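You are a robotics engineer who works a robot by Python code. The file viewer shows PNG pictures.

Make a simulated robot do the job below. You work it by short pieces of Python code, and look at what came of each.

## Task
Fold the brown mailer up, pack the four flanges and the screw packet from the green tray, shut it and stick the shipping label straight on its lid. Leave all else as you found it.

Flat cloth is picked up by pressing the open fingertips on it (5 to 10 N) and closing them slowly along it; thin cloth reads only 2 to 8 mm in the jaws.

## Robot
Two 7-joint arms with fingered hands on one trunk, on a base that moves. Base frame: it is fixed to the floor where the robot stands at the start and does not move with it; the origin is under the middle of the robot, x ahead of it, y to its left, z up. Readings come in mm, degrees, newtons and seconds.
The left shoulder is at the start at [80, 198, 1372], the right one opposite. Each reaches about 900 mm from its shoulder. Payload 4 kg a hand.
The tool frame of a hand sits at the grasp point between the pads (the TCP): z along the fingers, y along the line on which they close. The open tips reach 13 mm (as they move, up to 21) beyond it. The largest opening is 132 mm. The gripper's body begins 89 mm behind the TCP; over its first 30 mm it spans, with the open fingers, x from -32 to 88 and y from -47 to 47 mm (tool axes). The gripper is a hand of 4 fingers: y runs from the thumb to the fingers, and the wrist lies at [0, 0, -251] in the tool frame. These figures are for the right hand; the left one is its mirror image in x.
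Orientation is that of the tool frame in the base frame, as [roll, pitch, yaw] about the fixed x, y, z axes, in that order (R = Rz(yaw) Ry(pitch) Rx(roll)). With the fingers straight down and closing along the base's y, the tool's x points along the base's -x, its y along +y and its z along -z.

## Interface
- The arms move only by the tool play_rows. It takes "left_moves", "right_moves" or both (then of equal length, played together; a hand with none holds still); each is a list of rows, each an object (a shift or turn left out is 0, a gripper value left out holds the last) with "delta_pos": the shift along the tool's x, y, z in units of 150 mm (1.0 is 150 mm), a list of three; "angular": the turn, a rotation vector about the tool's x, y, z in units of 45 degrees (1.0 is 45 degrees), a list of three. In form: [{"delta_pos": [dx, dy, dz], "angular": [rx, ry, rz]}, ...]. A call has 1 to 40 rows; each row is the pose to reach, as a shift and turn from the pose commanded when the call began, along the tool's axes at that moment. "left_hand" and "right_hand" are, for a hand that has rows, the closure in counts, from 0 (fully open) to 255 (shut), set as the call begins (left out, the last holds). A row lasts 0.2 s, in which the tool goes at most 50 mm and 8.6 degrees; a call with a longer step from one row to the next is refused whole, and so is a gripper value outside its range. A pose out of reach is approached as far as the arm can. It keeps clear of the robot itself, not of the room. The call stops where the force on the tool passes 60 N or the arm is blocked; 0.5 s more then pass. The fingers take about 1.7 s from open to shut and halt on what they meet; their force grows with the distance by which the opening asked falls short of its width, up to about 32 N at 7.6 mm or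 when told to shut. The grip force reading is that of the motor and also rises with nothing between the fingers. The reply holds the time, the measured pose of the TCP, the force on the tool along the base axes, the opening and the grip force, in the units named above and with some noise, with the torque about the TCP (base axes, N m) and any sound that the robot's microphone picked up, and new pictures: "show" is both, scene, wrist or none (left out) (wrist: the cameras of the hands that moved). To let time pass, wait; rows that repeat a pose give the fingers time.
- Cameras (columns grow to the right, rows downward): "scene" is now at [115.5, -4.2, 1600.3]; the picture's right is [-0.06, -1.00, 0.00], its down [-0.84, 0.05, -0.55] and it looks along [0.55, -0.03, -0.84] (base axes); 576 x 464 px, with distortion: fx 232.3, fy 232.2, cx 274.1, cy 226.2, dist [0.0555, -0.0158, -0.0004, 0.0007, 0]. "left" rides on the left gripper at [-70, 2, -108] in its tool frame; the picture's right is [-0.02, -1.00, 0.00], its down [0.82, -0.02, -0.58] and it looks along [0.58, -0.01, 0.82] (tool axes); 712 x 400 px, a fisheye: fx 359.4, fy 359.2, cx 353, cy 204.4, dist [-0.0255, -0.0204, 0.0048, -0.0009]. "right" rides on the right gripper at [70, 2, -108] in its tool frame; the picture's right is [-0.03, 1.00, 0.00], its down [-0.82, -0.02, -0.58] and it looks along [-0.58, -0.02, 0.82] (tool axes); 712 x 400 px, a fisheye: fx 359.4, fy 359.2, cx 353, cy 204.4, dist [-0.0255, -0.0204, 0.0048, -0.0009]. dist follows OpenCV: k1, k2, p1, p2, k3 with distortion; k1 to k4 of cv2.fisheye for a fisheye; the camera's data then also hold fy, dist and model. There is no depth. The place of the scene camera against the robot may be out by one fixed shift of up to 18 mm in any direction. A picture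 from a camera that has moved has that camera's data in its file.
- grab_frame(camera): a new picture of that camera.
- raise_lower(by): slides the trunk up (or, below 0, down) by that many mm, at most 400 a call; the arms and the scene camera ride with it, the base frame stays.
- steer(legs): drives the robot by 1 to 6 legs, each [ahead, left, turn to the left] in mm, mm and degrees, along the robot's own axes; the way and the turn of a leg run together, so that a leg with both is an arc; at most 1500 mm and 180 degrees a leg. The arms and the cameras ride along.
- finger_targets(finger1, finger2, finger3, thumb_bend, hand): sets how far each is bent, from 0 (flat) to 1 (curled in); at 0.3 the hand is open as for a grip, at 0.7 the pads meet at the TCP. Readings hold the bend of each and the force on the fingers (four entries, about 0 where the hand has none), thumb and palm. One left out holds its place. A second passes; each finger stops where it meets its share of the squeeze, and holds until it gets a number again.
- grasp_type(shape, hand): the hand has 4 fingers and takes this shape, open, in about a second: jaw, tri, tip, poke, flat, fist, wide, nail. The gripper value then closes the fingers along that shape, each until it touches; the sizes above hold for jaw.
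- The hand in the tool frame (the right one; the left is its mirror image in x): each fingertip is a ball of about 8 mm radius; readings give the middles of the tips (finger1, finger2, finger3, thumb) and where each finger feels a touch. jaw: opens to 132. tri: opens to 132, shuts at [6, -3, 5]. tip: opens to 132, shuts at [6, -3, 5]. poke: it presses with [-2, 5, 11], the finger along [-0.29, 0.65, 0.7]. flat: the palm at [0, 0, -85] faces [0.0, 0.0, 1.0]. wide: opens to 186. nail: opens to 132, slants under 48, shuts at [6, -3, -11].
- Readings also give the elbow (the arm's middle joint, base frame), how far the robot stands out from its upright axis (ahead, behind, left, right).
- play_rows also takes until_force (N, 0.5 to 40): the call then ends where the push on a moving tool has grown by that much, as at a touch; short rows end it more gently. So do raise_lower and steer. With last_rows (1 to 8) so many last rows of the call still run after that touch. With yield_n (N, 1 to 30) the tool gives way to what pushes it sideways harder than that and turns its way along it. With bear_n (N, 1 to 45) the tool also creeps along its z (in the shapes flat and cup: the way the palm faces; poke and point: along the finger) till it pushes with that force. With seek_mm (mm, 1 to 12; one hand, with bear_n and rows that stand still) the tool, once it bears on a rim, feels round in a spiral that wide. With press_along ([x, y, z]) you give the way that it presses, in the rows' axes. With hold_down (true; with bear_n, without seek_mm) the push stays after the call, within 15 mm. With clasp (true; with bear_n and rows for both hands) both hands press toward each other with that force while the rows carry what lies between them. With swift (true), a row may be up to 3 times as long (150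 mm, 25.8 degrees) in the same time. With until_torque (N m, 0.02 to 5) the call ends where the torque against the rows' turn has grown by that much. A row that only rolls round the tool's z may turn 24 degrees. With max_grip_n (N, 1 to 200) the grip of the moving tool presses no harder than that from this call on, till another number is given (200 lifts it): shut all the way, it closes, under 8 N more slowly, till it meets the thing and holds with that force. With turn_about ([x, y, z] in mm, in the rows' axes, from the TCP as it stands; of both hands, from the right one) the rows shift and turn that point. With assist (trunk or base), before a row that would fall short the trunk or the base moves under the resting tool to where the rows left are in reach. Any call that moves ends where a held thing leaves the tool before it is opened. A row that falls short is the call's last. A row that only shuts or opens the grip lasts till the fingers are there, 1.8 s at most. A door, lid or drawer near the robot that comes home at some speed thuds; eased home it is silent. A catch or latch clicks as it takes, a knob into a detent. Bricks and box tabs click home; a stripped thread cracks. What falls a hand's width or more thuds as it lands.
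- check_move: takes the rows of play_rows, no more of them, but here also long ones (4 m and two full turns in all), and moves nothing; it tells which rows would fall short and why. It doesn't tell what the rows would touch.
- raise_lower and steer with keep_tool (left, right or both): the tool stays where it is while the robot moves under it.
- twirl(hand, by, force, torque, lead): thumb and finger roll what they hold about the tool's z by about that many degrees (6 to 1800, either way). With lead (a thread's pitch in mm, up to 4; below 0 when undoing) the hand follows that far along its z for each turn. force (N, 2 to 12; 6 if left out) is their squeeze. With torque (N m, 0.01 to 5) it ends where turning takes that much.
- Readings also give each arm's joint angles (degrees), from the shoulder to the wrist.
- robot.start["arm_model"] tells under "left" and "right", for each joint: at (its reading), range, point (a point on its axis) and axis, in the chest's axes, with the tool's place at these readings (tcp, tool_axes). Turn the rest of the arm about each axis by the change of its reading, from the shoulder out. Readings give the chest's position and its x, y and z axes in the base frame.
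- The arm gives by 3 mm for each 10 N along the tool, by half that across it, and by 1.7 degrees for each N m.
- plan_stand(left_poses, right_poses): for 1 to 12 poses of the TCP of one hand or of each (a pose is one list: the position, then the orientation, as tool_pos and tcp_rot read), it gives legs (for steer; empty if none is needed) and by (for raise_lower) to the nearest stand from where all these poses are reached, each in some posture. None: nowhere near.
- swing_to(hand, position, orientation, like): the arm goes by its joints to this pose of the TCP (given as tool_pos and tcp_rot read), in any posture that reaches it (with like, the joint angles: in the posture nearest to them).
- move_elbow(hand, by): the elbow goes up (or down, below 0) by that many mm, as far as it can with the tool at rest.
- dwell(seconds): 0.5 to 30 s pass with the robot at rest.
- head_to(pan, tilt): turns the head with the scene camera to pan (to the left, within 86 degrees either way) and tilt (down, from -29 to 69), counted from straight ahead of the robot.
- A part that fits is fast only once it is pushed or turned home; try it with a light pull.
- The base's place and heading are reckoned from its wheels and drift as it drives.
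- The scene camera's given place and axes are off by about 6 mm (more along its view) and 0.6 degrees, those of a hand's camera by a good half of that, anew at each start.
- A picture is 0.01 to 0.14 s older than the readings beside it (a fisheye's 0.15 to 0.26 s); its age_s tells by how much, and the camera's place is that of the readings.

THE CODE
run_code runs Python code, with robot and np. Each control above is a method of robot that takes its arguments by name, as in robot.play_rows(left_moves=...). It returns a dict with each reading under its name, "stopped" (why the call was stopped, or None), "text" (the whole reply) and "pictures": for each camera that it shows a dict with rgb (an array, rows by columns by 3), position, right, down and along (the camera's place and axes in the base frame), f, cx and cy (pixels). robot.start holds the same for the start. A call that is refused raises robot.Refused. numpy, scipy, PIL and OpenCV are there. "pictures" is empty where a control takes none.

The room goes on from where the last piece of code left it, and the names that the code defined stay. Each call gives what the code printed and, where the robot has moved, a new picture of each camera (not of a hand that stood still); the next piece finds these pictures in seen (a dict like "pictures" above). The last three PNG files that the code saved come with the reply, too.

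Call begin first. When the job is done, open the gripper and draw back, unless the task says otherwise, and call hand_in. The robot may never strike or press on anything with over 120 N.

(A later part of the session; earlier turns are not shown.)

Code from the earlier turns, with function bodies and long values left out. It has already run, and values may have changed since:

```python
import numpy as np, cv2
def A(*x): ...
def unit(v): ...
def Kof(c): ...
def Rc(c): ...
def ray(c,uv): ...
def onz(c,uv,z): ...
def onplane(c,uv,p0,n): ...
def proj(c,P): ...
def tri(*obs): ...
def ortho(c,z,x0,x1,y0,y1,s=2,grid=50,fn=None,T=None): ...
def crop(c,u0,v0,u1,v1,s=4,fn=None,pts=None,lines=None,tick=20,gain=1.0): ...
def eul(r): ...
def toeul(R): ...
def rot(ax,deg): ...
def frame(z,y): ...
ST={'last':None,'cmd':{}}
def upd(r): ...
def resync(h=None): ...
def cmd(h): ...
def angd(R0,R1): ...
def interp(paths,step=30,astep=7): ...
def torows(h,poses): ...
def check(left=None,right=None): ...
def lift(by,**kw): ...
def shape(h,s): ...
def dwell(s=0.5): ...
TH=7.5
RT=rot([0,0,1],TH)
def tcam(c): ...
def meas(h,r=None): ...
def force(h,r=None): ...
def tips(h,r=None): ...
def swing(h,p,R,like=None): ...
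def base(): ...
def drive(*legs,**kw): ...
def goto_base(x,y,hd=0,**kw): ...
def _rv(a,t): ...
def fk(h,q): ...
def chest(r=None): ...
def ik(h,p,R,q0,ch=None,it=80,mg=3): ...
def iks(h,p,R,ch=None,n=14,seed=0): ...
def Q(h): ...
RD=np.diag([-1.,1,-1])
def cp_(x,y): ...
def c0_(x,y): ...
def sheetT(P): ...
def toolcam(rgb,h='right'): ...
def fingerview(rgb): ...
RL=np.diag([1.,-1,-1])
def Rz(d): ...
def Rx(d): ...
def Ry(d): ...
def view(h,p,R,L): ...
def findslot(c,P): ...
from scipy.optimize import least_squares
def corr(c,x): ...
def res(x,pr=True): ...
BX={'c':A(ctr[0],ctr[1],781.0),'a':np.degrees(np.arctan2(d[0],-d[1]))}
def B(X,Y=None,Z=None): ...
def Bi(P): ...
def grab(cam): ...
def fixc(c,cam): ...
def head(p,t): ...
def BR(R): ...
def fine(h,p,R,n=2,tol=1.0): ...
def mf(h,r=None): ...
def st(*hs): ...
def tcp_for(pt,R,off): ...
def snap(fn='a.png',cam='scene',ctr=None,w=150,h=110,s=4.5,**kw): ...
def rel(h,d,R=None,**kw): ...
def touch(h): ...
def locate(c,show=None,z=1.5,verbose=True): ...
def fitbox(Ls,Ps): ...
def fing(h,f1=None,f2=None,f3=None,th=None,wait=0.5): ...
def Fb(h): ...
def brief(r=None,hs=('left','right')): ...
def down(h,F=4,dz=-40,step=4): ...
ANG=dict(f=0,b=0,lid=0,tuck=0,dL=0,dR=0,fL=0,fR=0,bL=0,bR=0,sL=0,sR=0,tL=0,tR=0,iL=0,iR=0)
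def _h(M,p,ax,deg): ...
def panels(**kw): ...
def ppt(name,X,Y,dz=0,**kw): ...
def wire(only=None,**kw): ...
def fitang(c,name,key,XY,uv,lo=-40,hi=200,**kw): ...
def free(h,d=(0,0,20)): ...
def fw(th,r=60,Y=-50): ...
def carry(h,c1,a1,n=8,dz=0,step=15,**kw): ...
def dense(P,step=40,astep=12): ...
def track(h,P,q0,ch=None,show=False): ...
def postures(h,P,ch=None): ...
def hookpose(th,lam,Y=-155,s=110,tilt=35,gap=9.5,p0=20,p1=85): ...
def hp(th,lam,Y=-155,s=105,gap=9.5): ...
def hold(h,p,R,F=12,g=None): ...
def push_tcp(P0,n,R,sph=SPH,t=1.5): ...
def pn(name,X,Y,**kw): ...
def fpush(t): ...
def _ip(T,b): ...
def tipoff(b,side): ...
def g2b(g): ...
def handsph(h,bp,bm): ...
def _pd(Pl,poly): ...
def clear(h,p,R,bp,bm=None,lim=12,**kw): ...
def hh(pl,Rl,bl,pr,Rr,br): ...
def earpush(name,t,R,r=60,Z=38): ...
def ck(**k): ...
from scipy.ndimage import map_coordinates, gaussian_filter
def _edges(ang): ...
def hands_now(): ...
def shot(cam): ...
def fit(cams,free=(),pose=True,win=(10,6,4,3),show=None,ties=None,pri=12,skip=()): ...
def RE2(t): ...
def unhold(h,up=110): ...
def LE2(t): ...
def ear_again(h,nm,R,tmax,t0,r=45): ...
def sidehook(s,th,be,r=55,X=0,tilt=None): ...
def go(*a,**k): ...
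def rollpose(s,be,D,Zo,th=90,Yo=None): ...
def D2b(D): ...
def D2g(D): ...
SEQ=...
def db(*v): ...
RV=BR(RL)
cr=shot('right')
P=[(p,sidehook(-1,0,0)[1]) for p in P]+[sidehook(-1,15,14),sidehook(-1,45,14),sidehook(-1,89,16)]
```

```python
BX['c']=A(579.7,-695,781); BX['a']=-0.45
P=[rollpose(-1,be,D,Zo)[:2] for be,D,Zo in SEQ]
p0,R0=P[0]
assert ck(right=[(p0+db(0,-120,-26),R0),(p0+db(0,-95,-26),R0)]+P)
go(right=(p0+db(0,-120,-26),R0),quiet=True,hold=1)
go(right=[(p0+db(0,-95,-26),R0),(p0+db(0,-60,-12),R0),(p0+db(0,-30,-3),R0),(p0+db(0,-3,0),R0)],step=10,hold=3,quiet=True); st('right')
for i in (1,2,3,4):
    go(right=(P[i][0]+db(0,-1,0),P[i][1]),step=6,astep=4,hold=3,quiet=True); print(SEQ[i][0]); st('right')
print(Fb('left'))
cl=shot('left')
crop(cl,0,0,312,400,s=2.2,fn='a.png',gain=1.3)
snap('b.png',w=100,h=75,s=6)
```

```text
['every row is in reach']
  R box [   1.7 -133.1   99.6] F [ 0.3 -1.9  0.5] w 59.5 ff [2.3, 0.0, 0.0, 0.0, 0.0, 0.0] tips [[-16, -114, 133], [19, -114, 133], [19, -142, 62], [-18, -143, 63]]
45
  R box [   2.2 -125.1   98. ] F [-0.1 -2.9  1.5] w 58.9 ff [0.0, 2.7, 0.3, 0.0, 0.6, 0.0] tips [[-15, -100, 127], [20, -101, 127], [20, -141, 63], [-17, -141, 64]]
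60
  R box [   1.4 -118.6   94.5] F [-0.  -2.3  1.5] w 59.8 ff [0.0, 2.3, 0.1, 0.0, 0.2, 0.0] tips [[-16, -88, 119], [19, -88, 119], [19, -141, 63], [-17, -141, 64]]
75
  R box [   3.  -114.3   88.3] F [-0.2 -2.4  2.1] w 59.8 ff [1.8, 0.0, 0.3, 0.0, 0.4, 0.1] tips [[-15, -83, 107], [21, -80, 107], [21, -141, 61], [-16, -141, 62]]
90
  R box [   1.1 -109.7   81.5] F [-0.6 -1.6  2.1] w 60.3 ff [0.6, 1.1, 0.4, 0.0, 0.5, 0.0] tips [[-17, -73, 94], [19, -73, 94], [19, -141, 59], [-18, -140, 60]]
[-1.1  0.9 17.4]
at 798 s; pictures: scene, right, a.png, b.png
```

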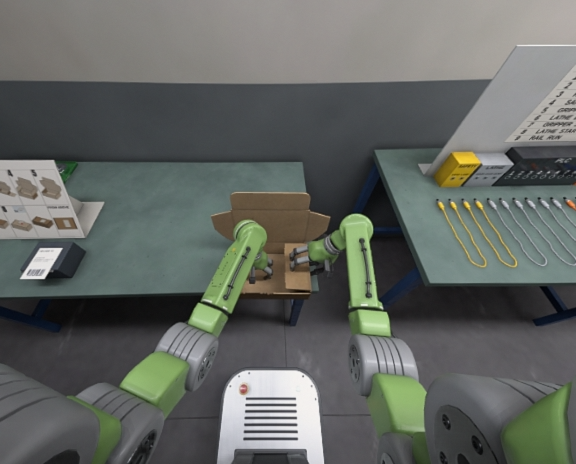

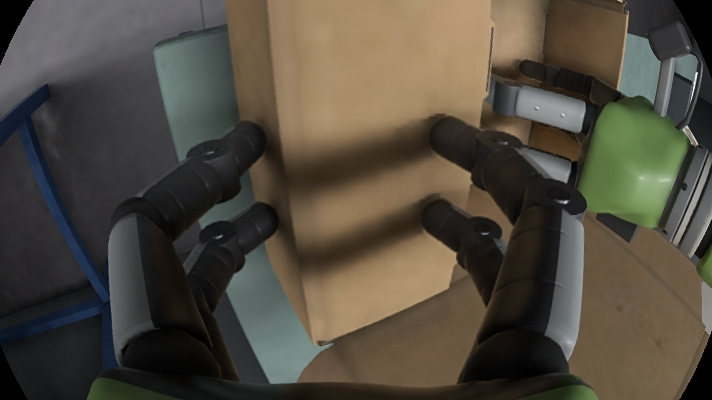

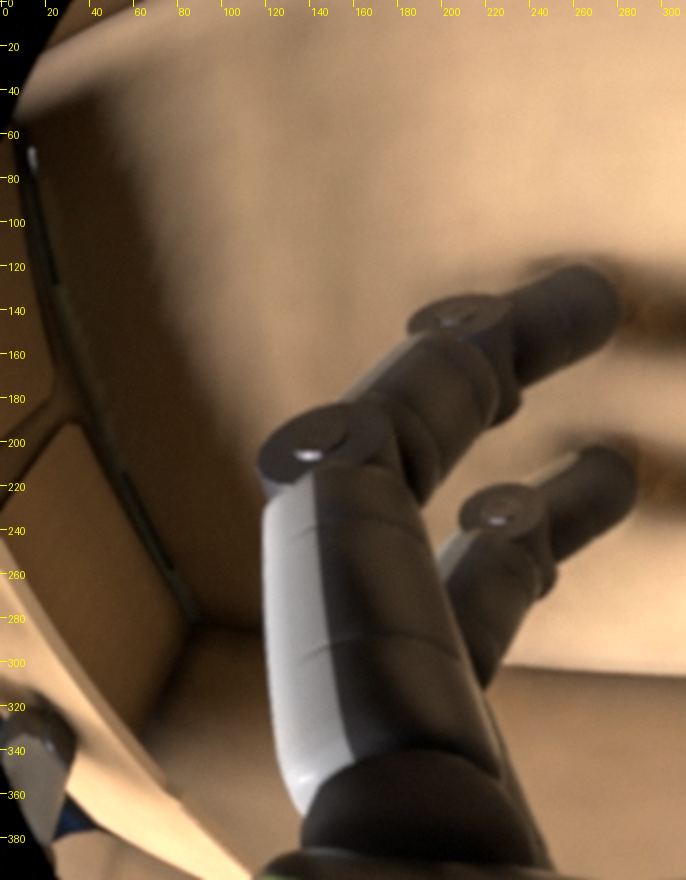

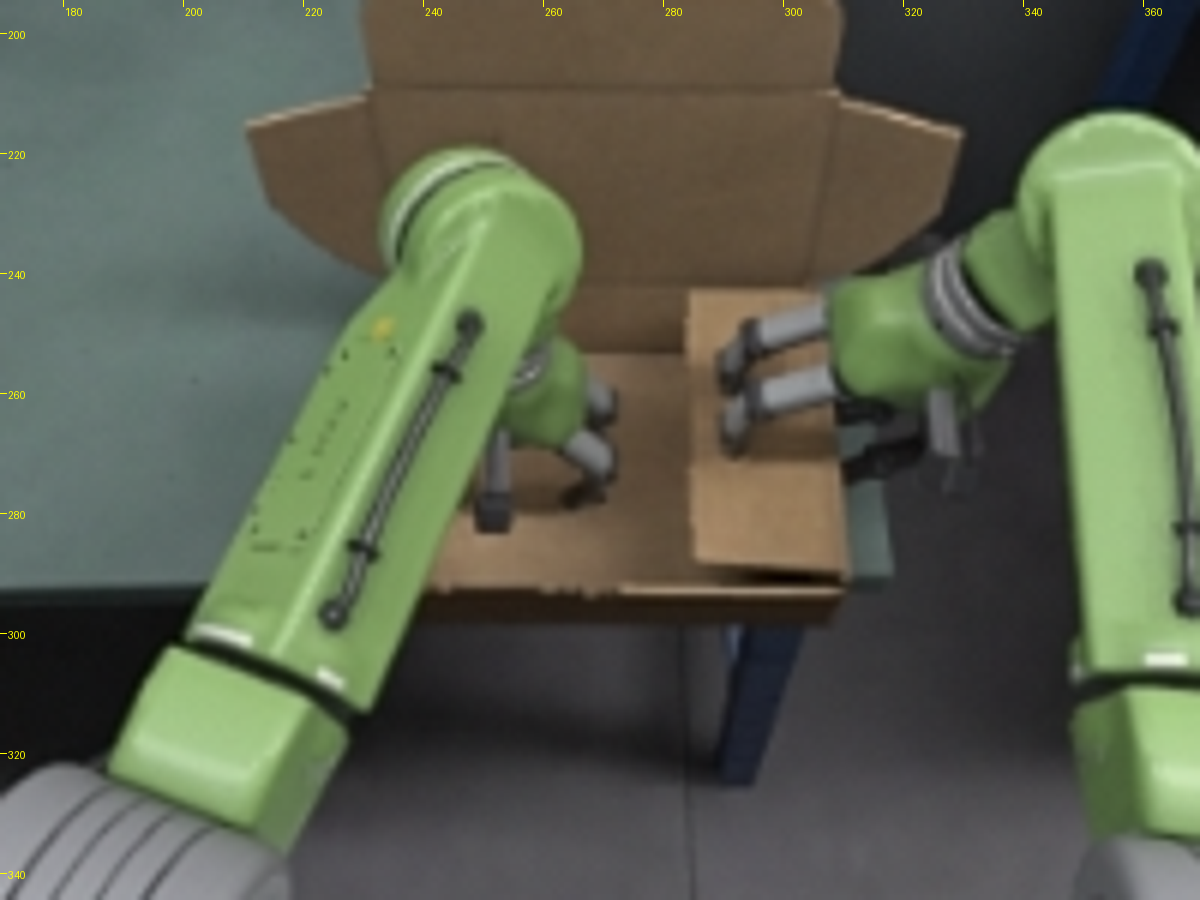

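```python
for i in (5,6,7,8):
    go(right=(P[i][0]+db(0,-2,0),P[i][1]),rg=D2g(SEQ[i][1]),step=5,astep=4,hold=3,quiet=True); print(SEQ[i][0]); brief(hs=['right']); st('right')
for g,Y,t in ((215,-127,3),(236,-129.5,5)):
    go(right=(B(0,Y,48),BR(Rx(t)@RD)),rg=g,step=3,astep=3,hold=4,quiet=True); print(g); brief(hs=['right']); st('right')
    if 'click' in ST['last']['text']: break
```

```text
105
  TEXT: stops so far: 3
  R p [ 580.7 -802.1  852.2] box [   1.8 -107.    71.2] F [-0.3 -0.8  2. ] w 58.8 ff [1.1, 0.4, 0.2, 0.0, 0.4, 0.1]
  R box [   1.8 -107.    71.2] F [-0.3 -0.8  2. ] w 58.8 ff [1.1, 0.4, 0.2, 0.0, 0.4, 0.1] tips [[-16, -70, 79], [20, -69, 78], [20, -141, 54], [-15, -141, 54]]
120
  TEXT: stops so far: 3
  R p [ 582.  -804.   843.4] box [   3.2 -109.    62.4] F [-0.7 -6.7  3.9] w 48.3 ff [0.8, 0.7, 2.2, 0.0, 1.1, 0.0]
  R box [   3.2 -109.    62.4] F [-0.6 -6.7  3.9] w 48.3 ff [0.8, 0.7, 2.2, 0.0, 1.1, 0.0] tips [[-15, -79, 64], [21, -78, 63], [21, -138, 52], [-14, -140, 51]]
135
  TEXT: stops so far: 3
  R p [ 582.4 -805.5  834.3] box [   3.6 -110.5   53.3] F [-0.1 -4.6  3.2] w 38.6 ff [0.5, 0.7, 0.6, 0.1, 0.3, 0.0]
  R box [   3.6 -110.5   53.3] F [-0.1 -4.6  3.2] w 38.6 ff [0.5, 0.7, 0.6, 0.1, 0.3, 0.0] tips [[-15, -84, 52], [22, -84, 51], [22, -136, 47], [-14, -135, 46]]
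150
  TEXT: stops so far: 3
  R p [ 581.  -812.2  830.2] box [   2.2 -117.2   49.2] F [-0.1 -2.7  5. ] w 28.3 ff [1.0, 0.7, 0.9, 0.0, 0.5, 0.0]
  R box [   2.2 -117.2   49.2] F [-0.  -2.7  5. ] w 28.3 ff [1.0, 0.7, 0.9, 0.0, 0.5, 0.0] tips [[-16, -96, 47], [20, -96, 46], [20, -136, 44], [-16, -137, 44]]
215
  TEXT: stops so far: 3
  R p [ 580.5 -815.5  829.4] box [   1.8 -120.5   48.4] F [-0.3  5.  -0.1] w 24.0 ff [11.8, 12.6, 11.3, 0.0, 8.1, 0.0]
  R box [   1.8 -120.5   48.4] F [-0.4  5.  -0.1] w 24.0 ff [11.8, 12.6, 11.3, 0.0, 8.1, 0.0] tips [[-16, -106, 46], [20, -106, 47], [20, -135, 45], [-16, -135, 45]]
236
  TEXT: stops so far: 3
  R p [ 580.8 -819.8  828.1] box [   2.  -124.8   47.1] F [0.5 3.3 0. ] w 21.2 ff [21.1, 22.3, 22.5, 0.0, 19.2, 0.0]
  R box [   2.  -124.8   47.1] F [0.4 3.3 0. ] w 21.2 ff [21.1, 22.3, 22.5, 0.0, 19.2, 0.0] tips [[-16, -115, 48], [20, -117, 48], [21, -134, 45], [-16, -134, 46]]
at 807 s; pictures: scene, right
```

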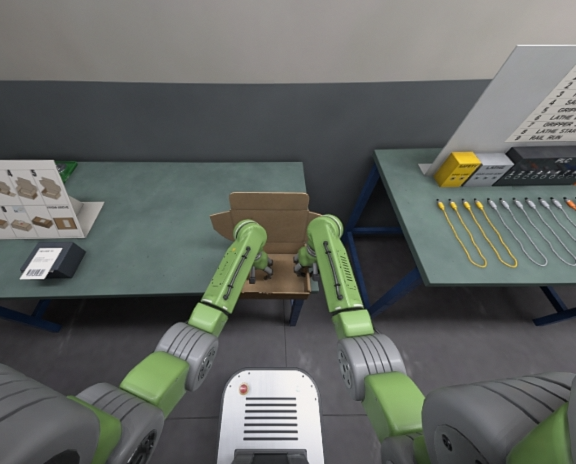

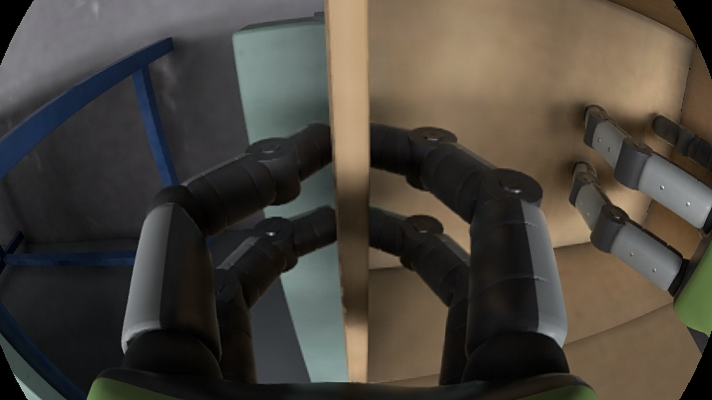

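```python
resync('right')
go(right=(B(2,-125,46.5),BR(RD)),step=3,astep=2,hold=3,quiet=True); brief(hs=['right'])
go(right=(None,None),max_grip_n=8,hold=5,quiet=True); brief(hs=['right']); st('right')
for g in (222,205):
    go(rg=g,hold=5,quiet=True); brief(hs=['right']); st('right')
cl=shot('left')
crop(cl,0,0,312,400,s=2.2,fn='a.png',gain=1.3)
```

```text
TEXT: stops so far: 3
  R p [ 581.2 -819.8  828.1] box [   2.5 -124.8   47.1] F [-0.3  3.2  0.1] w 20.8 ff [20.6, 23.2, 22.0, 0.0, 18.5, 0.1]
  TEXT: stops so far: 3
  R p [ 581.3 -819.9  829.1] box [   2.5 -124.9   48.1] F [-2.2 -0.8  5.4] w 17.6 ff [3.6, 4.1, 5.2, 0.0, 2.9, 0.0]
  R box [   2.5 -124.9   48.1] F [-2.2 -0.8  5.4] w 17.6 ff [3.6, 4.1, 5.2, 0.0, 2.9, 0.0] tips [[-16, -115, 46], [21, -115, 47], [20, -135, 45], [-16, -136, 44]]
  TEXT: stops so far: 3
  R p [ 581.2 -820.2  829.6] box [   2.5 -125.2   48.6] F [-1.1  1.   1.5] w 18.5 ff [1.7, 1.7, 1.7, 0.0, 0.9, 0.0]
  R box [   2.5 -125.2   48.6] F [-1.1  1.   1.5] w 18.5 ff [1.7, 1.7, 1.7, 0.0, 0.9, 0.0] tips [[-15, -114, 45], [20, -115, 46], [20, -137, 45], [-16, -137, 47]]
  TEXT: heard: click, click | stops so far: 3
  R p [ 581.4 -820.1  829.4] box [   2.7 -125.1   48.4] F [-0.2  0.2  0.2] w 25.3 ff [0.0, 0.1, 0.0, 0.0, 0.0, 0.0]
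  R box [   2.7 -125.1   48.4] F [-0.2  0.2  0.2] w 25.3 ff [0.0, 0.1, 0.0, 0.0, 0.0, 0.0] tips [[-15, -104, 43], [21, -104, 43], [21, -146, 43], [-16, -144, 44]]
at 816 s; pictures: scene, right, a.png
```

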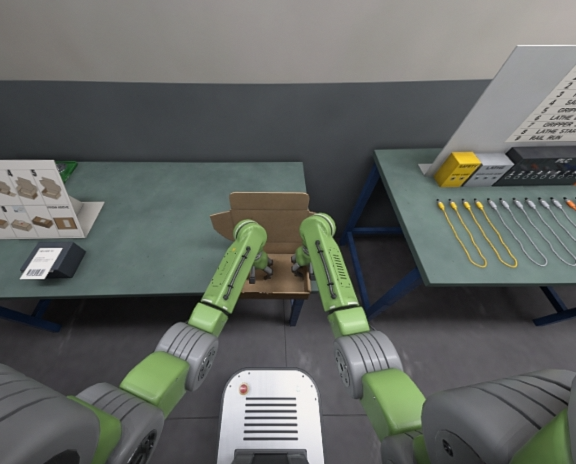

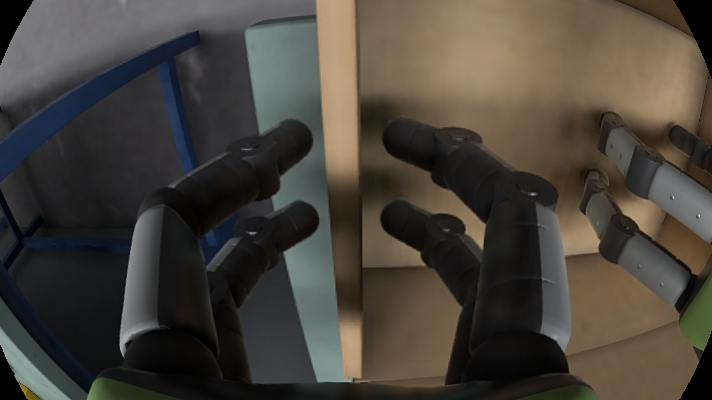

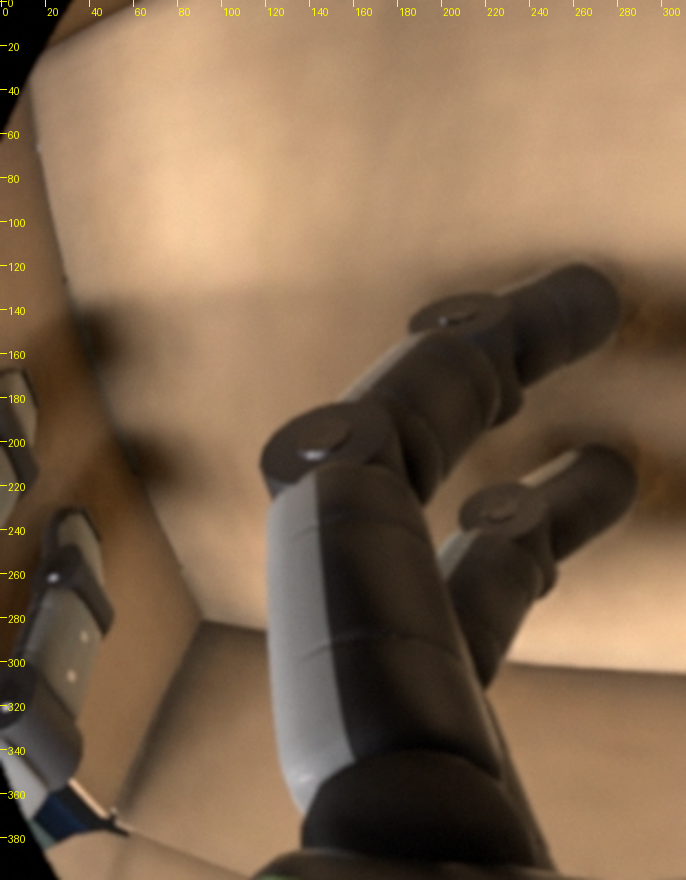

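```python
ANG.update(sR=90,tR=90,iR=90,fR=90,bR=90); BX['c']=BX['c']+A(0,5.5,0)
unhold('left',120); go(left=(B(-40,150,170),BR(RL)),lg=0,hold=4,quiet=True)
fit([shot('left'),shot('scene')],free=('f','b','lid','sL'),show=['a.png'])
go(rg=255,hold=5,max_grip_n=12,quiet=True); resync('right')
go(left=(B(-40,380,170),BR(RL)),quiet=True)
carry('right',(640,-600),0.3,dz=2,n=4)
```

```text
  !! off left 9.8 0.7
fit [ 581.4 -691. ] -0.7 {'f': np.float64(84.5), 'b': np.float64(87.2), 'lid': np.float64(0.0), 'sL': np.float64(88.2)} n 480 med 0.47
  TEXT: stops so far: 3
  R p [ 642.4 -728.1  831. ] box [ 61.4 -36.4  50. ] F [0.5 0.3 0. ] w 5.4 ff [10.5, 11.3, 11.0, 0.0, 10.9, 0.0]
at 828 s; pictures: scene, right, left, a.png
```

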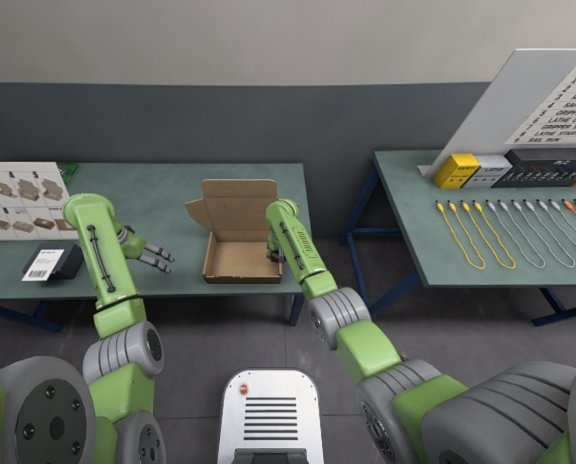

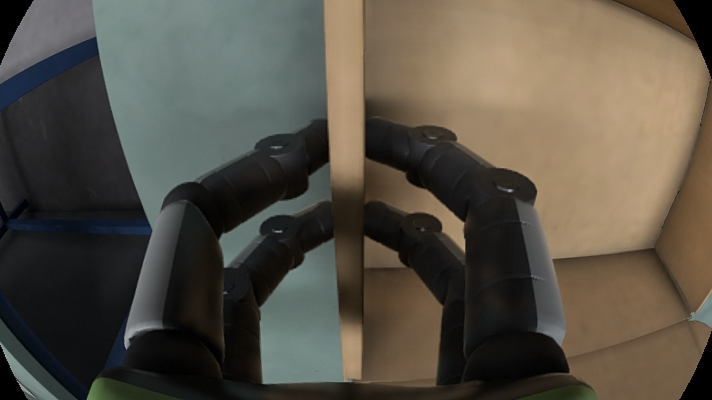

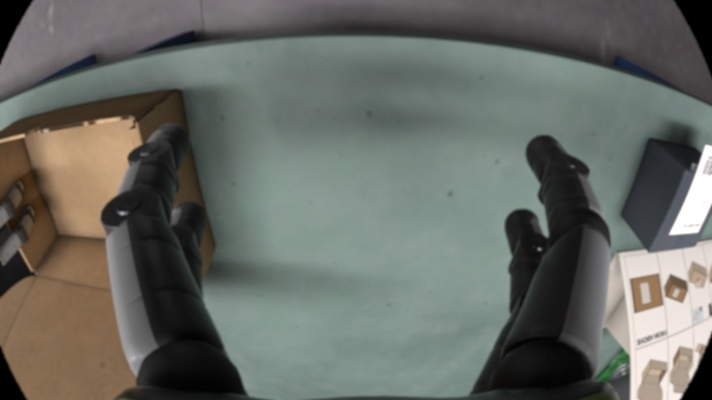

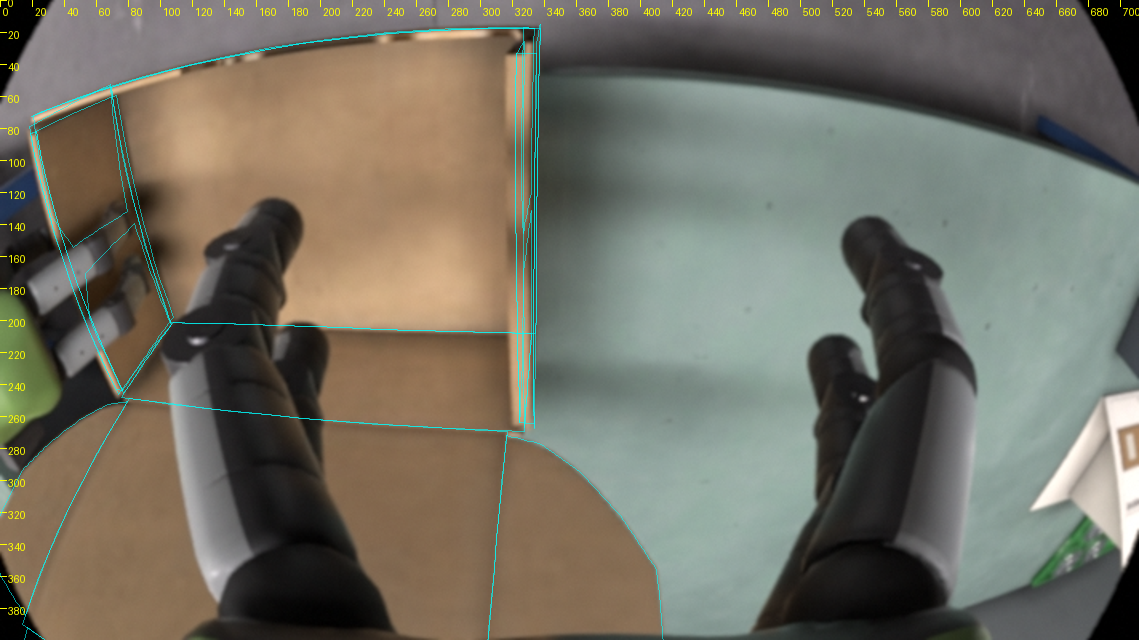

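```python
p_before=meas('right')[0]
drive([15,180,0]); d=meas('right')[0]-p_before; BX['c']=BX['c']+A(d[0],d[1],0); print(d)
rel('right',(0,0,-2),quiet=True)
go(rg=130,hold=5,quiet=True,max_grip_n=200); resync('right'); rel('right',(0,0,90),quiet=True)
go(right=(B(-60,-170,170),BR(RD)),rg=0,hold=3,quiet=True)
fit([shot('right'),shot('scene')],free=('f','b','lid'),show=['a.png'])
print(base(),Q('left'),Q('right'))
```

```text
base [ 121.1 -506.7    0.2] None
[ 15.7 188.9  -0.6]
fit [ 654.6 -411.5] -0.01 {'f': np.float64(85.2), 'b': np.float64(85.1), 'lid': np.float64(1.6)} n 590 med 0.43
[ 121.1 -506.8    0.2] [  27.   -13.6   61.4   64.4   59.7 -147.1  -58.2] [ -17.2  -16.8   71.2   53.8   53.2 -138.7  -19.9]
at 836 s; pictures: scene, right, left, a.png
```

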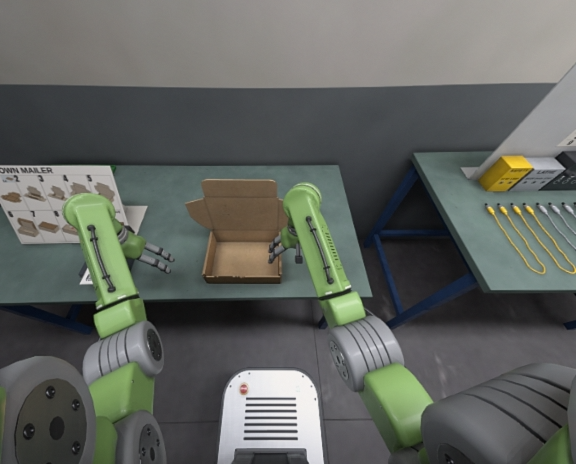

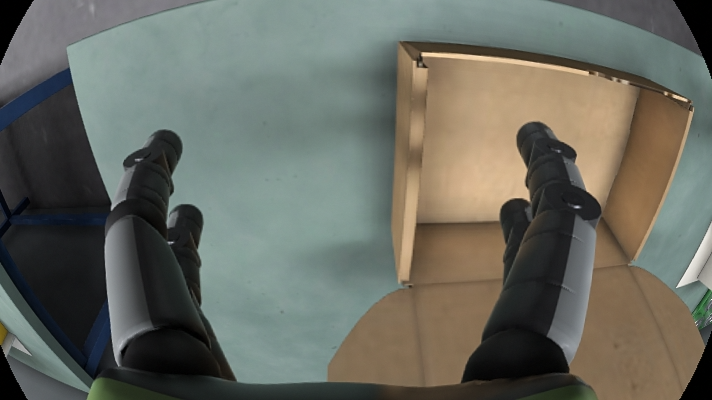

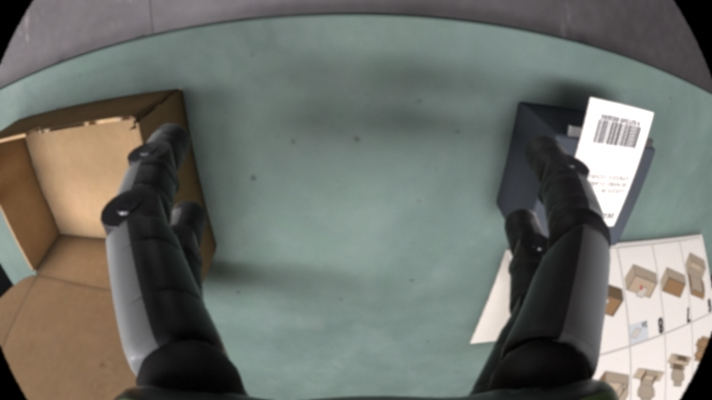

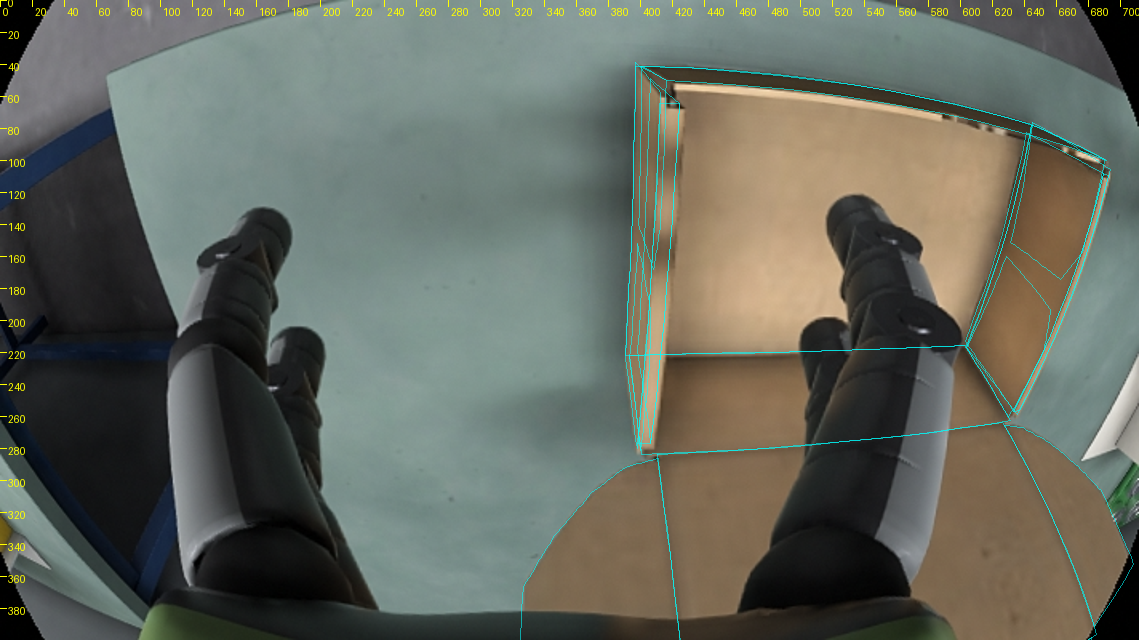

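```python
def RB(): return Rz(base()[2])
def rb(x,y,z):
    b=base(); return Rz(b[2])@A(x,y,0)+A(b[0],b[1],z)
go(left=(rb(430,260,960),RB()@RL),right=(rb(430,-240,960),RB()@RD),quiet=True)
drive([-150,0,0])
print(ST['last']['stands out'])
drive([0,800,0],[0,800,0])
c=head(-40,45)
```

```text
base [ -28.3 -506.4    0.3] None
[487.0, 275.0, 343.0, 323.0]
base [ -33.  1077.5    1.2] None
at 851 s; pictures: scene, right, left
```

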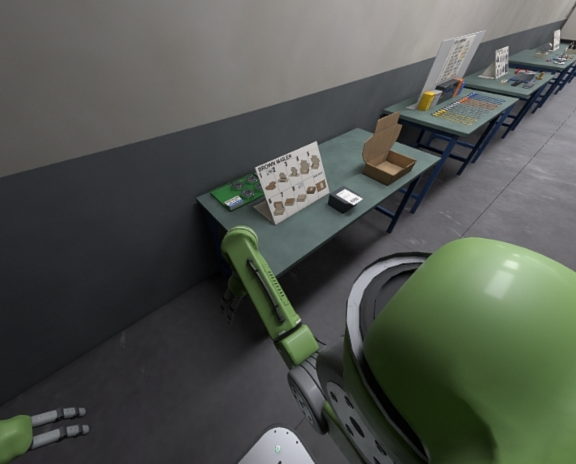

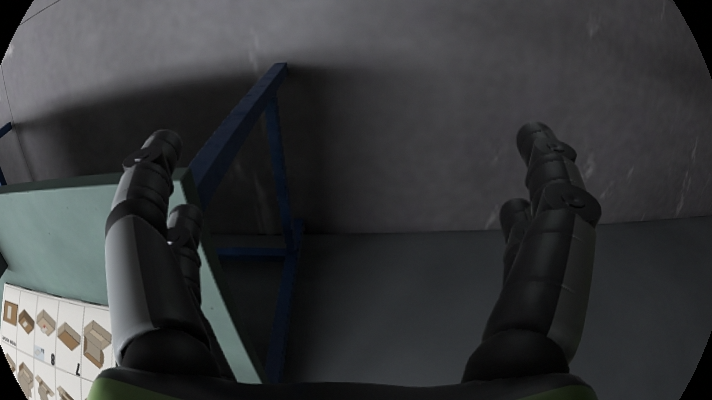

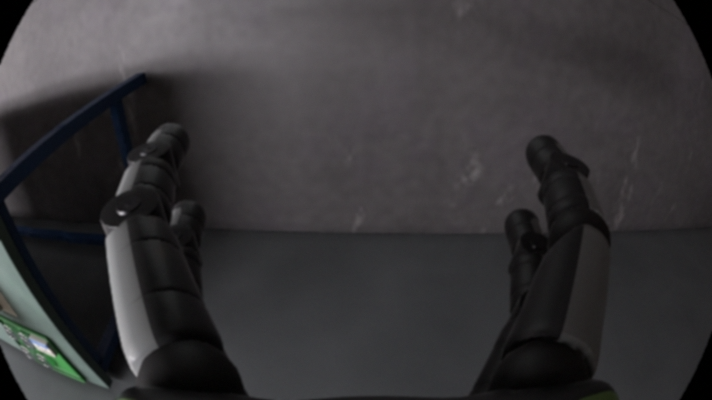

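```python
cr=grab('right'); print('wall foot',onz(cr,[(400,234),(640,221)],0),'table corner',onz(cr,(173,181),780))
goto_base(700,1150,-90)
c=head(0,52)
ortho(c,780,450,1350,0,850,s=1.2,grid=50,fn='a.png')
```

```text
wall foot [[1217.5 1037.8    0. ]
 [1182.4 2325.6    0. ]] table corner [499.5 664.2 780. ]
base [ 713.9 1190.4  -87.5] None
at 861 s; pictures: scene, right, left, a.png
```

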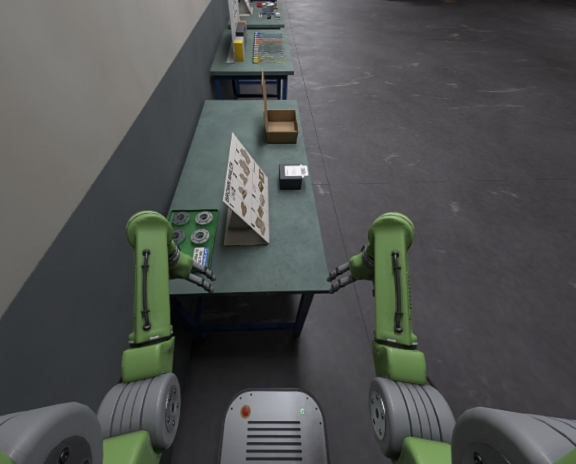

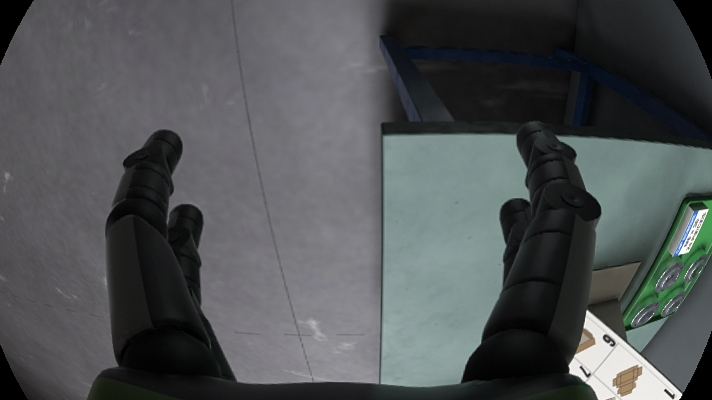

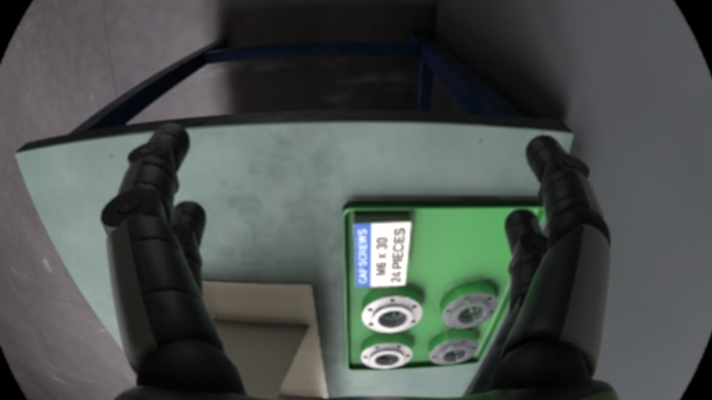

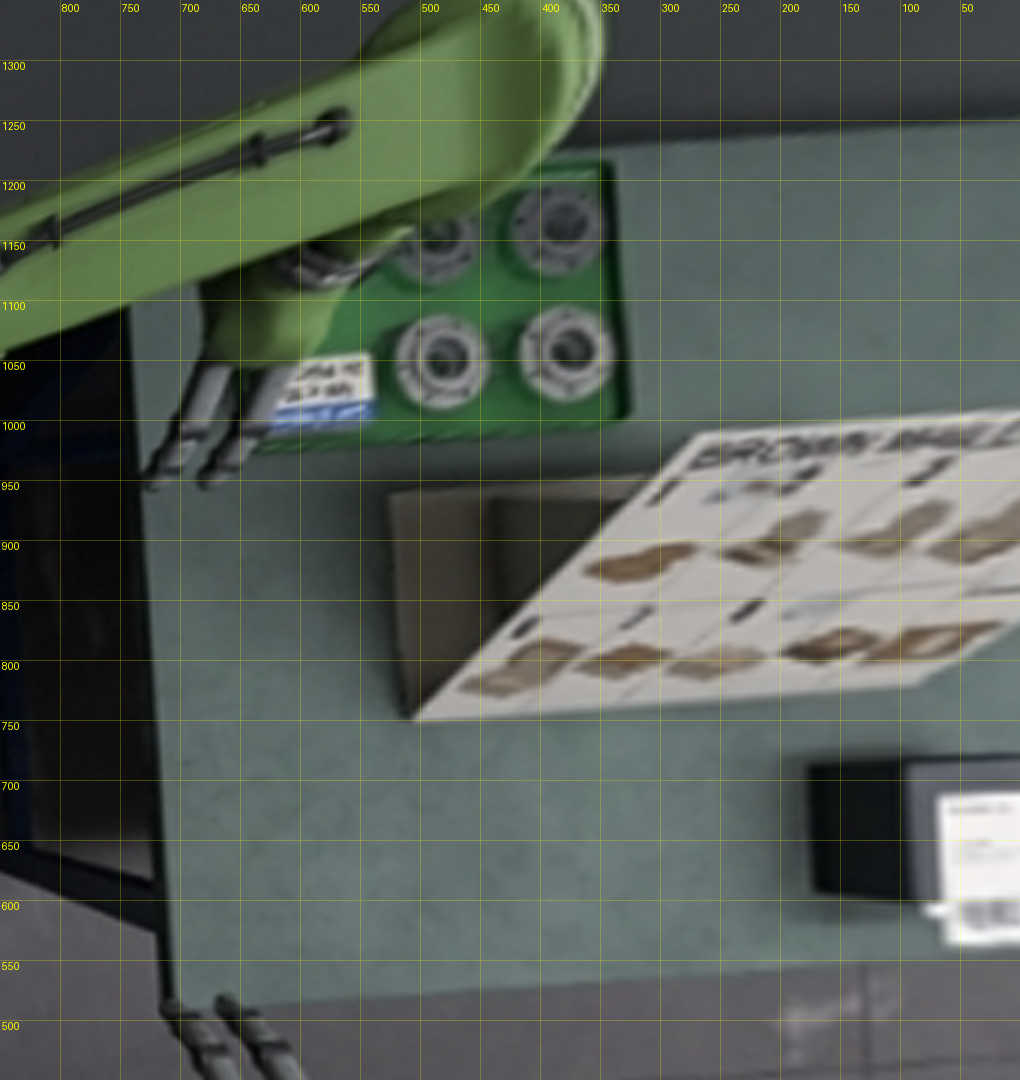

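```python
lib10=r'''
T0=np.zeros(3)
def b2t(p): return RT.T@(np.array(p,float)-T0)
def tcam(c):
    if c.get('T'): return c
    c=dict(c)
    for k in ('right','down','along'): c[k]=RT.T@np.array(c[k],float)
    c['position']=b2t(c['position']); c['T']=True; return c
def meas(h,r=None):
    r=r or ST['last']; return b2t(r[h+'_tool_pos']), RT.T@eul(r[h+'_tcp_rot'])
def swing(h,p,R,like=None):
    a=dict(hand=h,position=list(map(float,RT@np.array(p,float)+T0)),orientation=list(map(float,toeul(RT@R))))
    if like is not None: a['like']=list(map(float,like))
    r=upd(robot.swing_to(**a)); resync(h); brief(r,[h]); print('  q',r[h+'_joint angles']); return r
def base():
    bx,by,bh=ST['last']['robot x, y, heading']; p=b2t(A(bx,by,0)); return A(p[0],p[1],(bh-TH+180)%360-180)
def chest(r=None):
    r=r or ST['last']; return b2t(r['chest position']),RT.T@np.array(r['chest axes']).T
TAB=np.array([(510,672),(519,-863),(1213,-857),(1204,678)],float)
def relocate(show=None,apply=True,wins=(70,35,18,10)):
    global RT,T0,TH
    c=shot('scene'); im=gaussian_filter(c['rgb'].astype(float),(0.6,0.6,0)); S=im.sum(2)+30
    teal=np.clip(((im[...,1]-im[...,0])/S-0.012)/0.03,0,1)*(im[...,2]>im[...,0])*np.clip((im[...,1]-40)/35,0,1)
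    P=[];N=[]
    for i in range(4):
        a,b=TAB[i],TAB[(i+1)%4]; L=np.linalg.norm(b-a); t=(b-a)/L; n=A(t[1],-t[0]); n*=np.sign(n@(a-TAB.mean(0)))
        for s in np.arange(30,L-30,15): P.append(a+t*s); N.append(n)
    P=np.array(P);N=np.array(N); piv=base()[:2]; x=np.zeros(3)
    def tf(x,P): return (P-piv)@Rz(x[2])[:2,:2].T+piv+x[:2]
    for w in wins:
        W=np.c_[tf(x,P),np.full(len(P),780)]; Nn=N@Rz(x[2])[:2,:2].T; s=np.arange(-w-8,w+8.1,2.)
        o=c['position']; d=W-o; L=np.linalg.norm(d,axis=1); dn=d/L[:,None]; v=c['occ'][:,:3]-o; t=np.clip(dn@v.T,0,L[:,None])
        vis=~((((v*v).sum(1)[None]-2*t*(dn@v.T)+t*t)<(c['occ'][:,3]+12)**2).any(1))&(dn@c['along']>0.6)&(L<1900)
        Q3=W[:,None]+np.c_[Nn,np.zeros(len(P))][:,None]*s[None,:,None]; uv=proj(c,Q3.reshape(-1,3)).reshape(len(P),-1,2)
        vis&=(uv[...,0].min(1)>2)&(uv[...,0].max(1)<573)&(uv[...,1].min(1)>2)&(uv[...,1].max(1)<461)
        pr=map_coordinates(teal,[uv[...,1],uv[...,0]],order=1); g=pr[:,:-8]-pr[:,8:]; k=g.argmax(1); ok=vis&(g.max(1)>0.4)&(pr[:,-4:].mean(1)<0.3)
        tg=W[ok,:2]+Nn[ok]*s[4:-4][k[ok]][:,None]; Pk=P[ok]; Nk=Nn[ok]; wt=900/L[ok]
        f=lambda x: np.r_[((tf(x,Pk)-tg)*Nk).sum(1)*wt,x/A(20,20,1)]
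        x=least_squares(f,x,loss='cauchy',f_scale=max(3,w/4)).x
    print('relocate',x.round(2),'n',ok.sum(),'med',np.median(abs(f(x))).round(1))
    if show: crop(c,0,0,576,464,s=1.7,fn=show,lines=[np.c_[tf(x,TAB[[0,1,2,3,0]]),np.full(5,780)]])
    if apply:
        Rn=Rz(x[2]); tt=np.r_[piv+x[:2],0]-Rn@np.r_[piv,0]   # old = Rn@new+tt
        T0=T0+RT@tt; RT=RT@Rn; TH=TH+x[2]; resync(); print(' base',base())
'''
open('lib10.py','w').write(lib10); exec(lib10)
relocate('a.png')
```

```text
relocate [-31.3  39.    3.5] n 158 med 1.0
 base [ 742.9 1149.7  -91. ]
at 861 s; pictures: a.png
```

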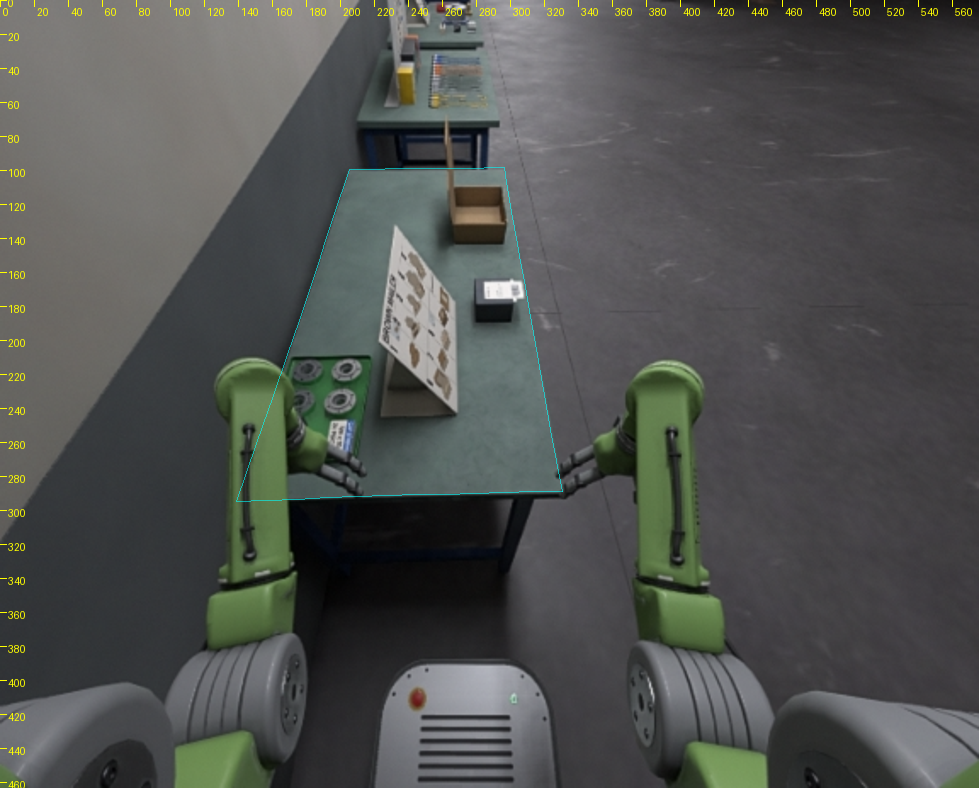

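```python
print('legs',onz(grab('scene'),[(297,337),(203,337)],0))
goto_base(780,960,-90)
relocate()
RLb=Rz(-90)@RL
go(left=(A(1060,560,960),RLb),hold=3,quiet=True); t1=grab('left'); print(ST['last']['stands out'],base())
go(left=(A(1070,450,930),RLb),hold=3,quiet=True); t2=grab('left'); print(ST['last']['stands out'],Q('left'))
crop(t1,150,0,600,400,s=2.5,fn='a.png'); crop(t2,150,0,600,400,s=2.5,fn='b.png')
```

```text
legs [[ 572.3  658.4    0. ]
 [1164.6  645.     0. ]]
base [776.8 953.8 -89.9] None
relocate [-0.2 -2.6  0.1] n 182 med 0.9
 base [777.  956.4 -90. ]
[489.0, 275.0, 367.0, 323.0] [776.9 956.6 -90. ]
[567.0, 275.0, 379.0, 323.0] [  12.9   -7.5   59.6   54.3   50.4 -135.2  -52.6]
at 867 s; pictures: scene, right, left, a.png, b.png
```

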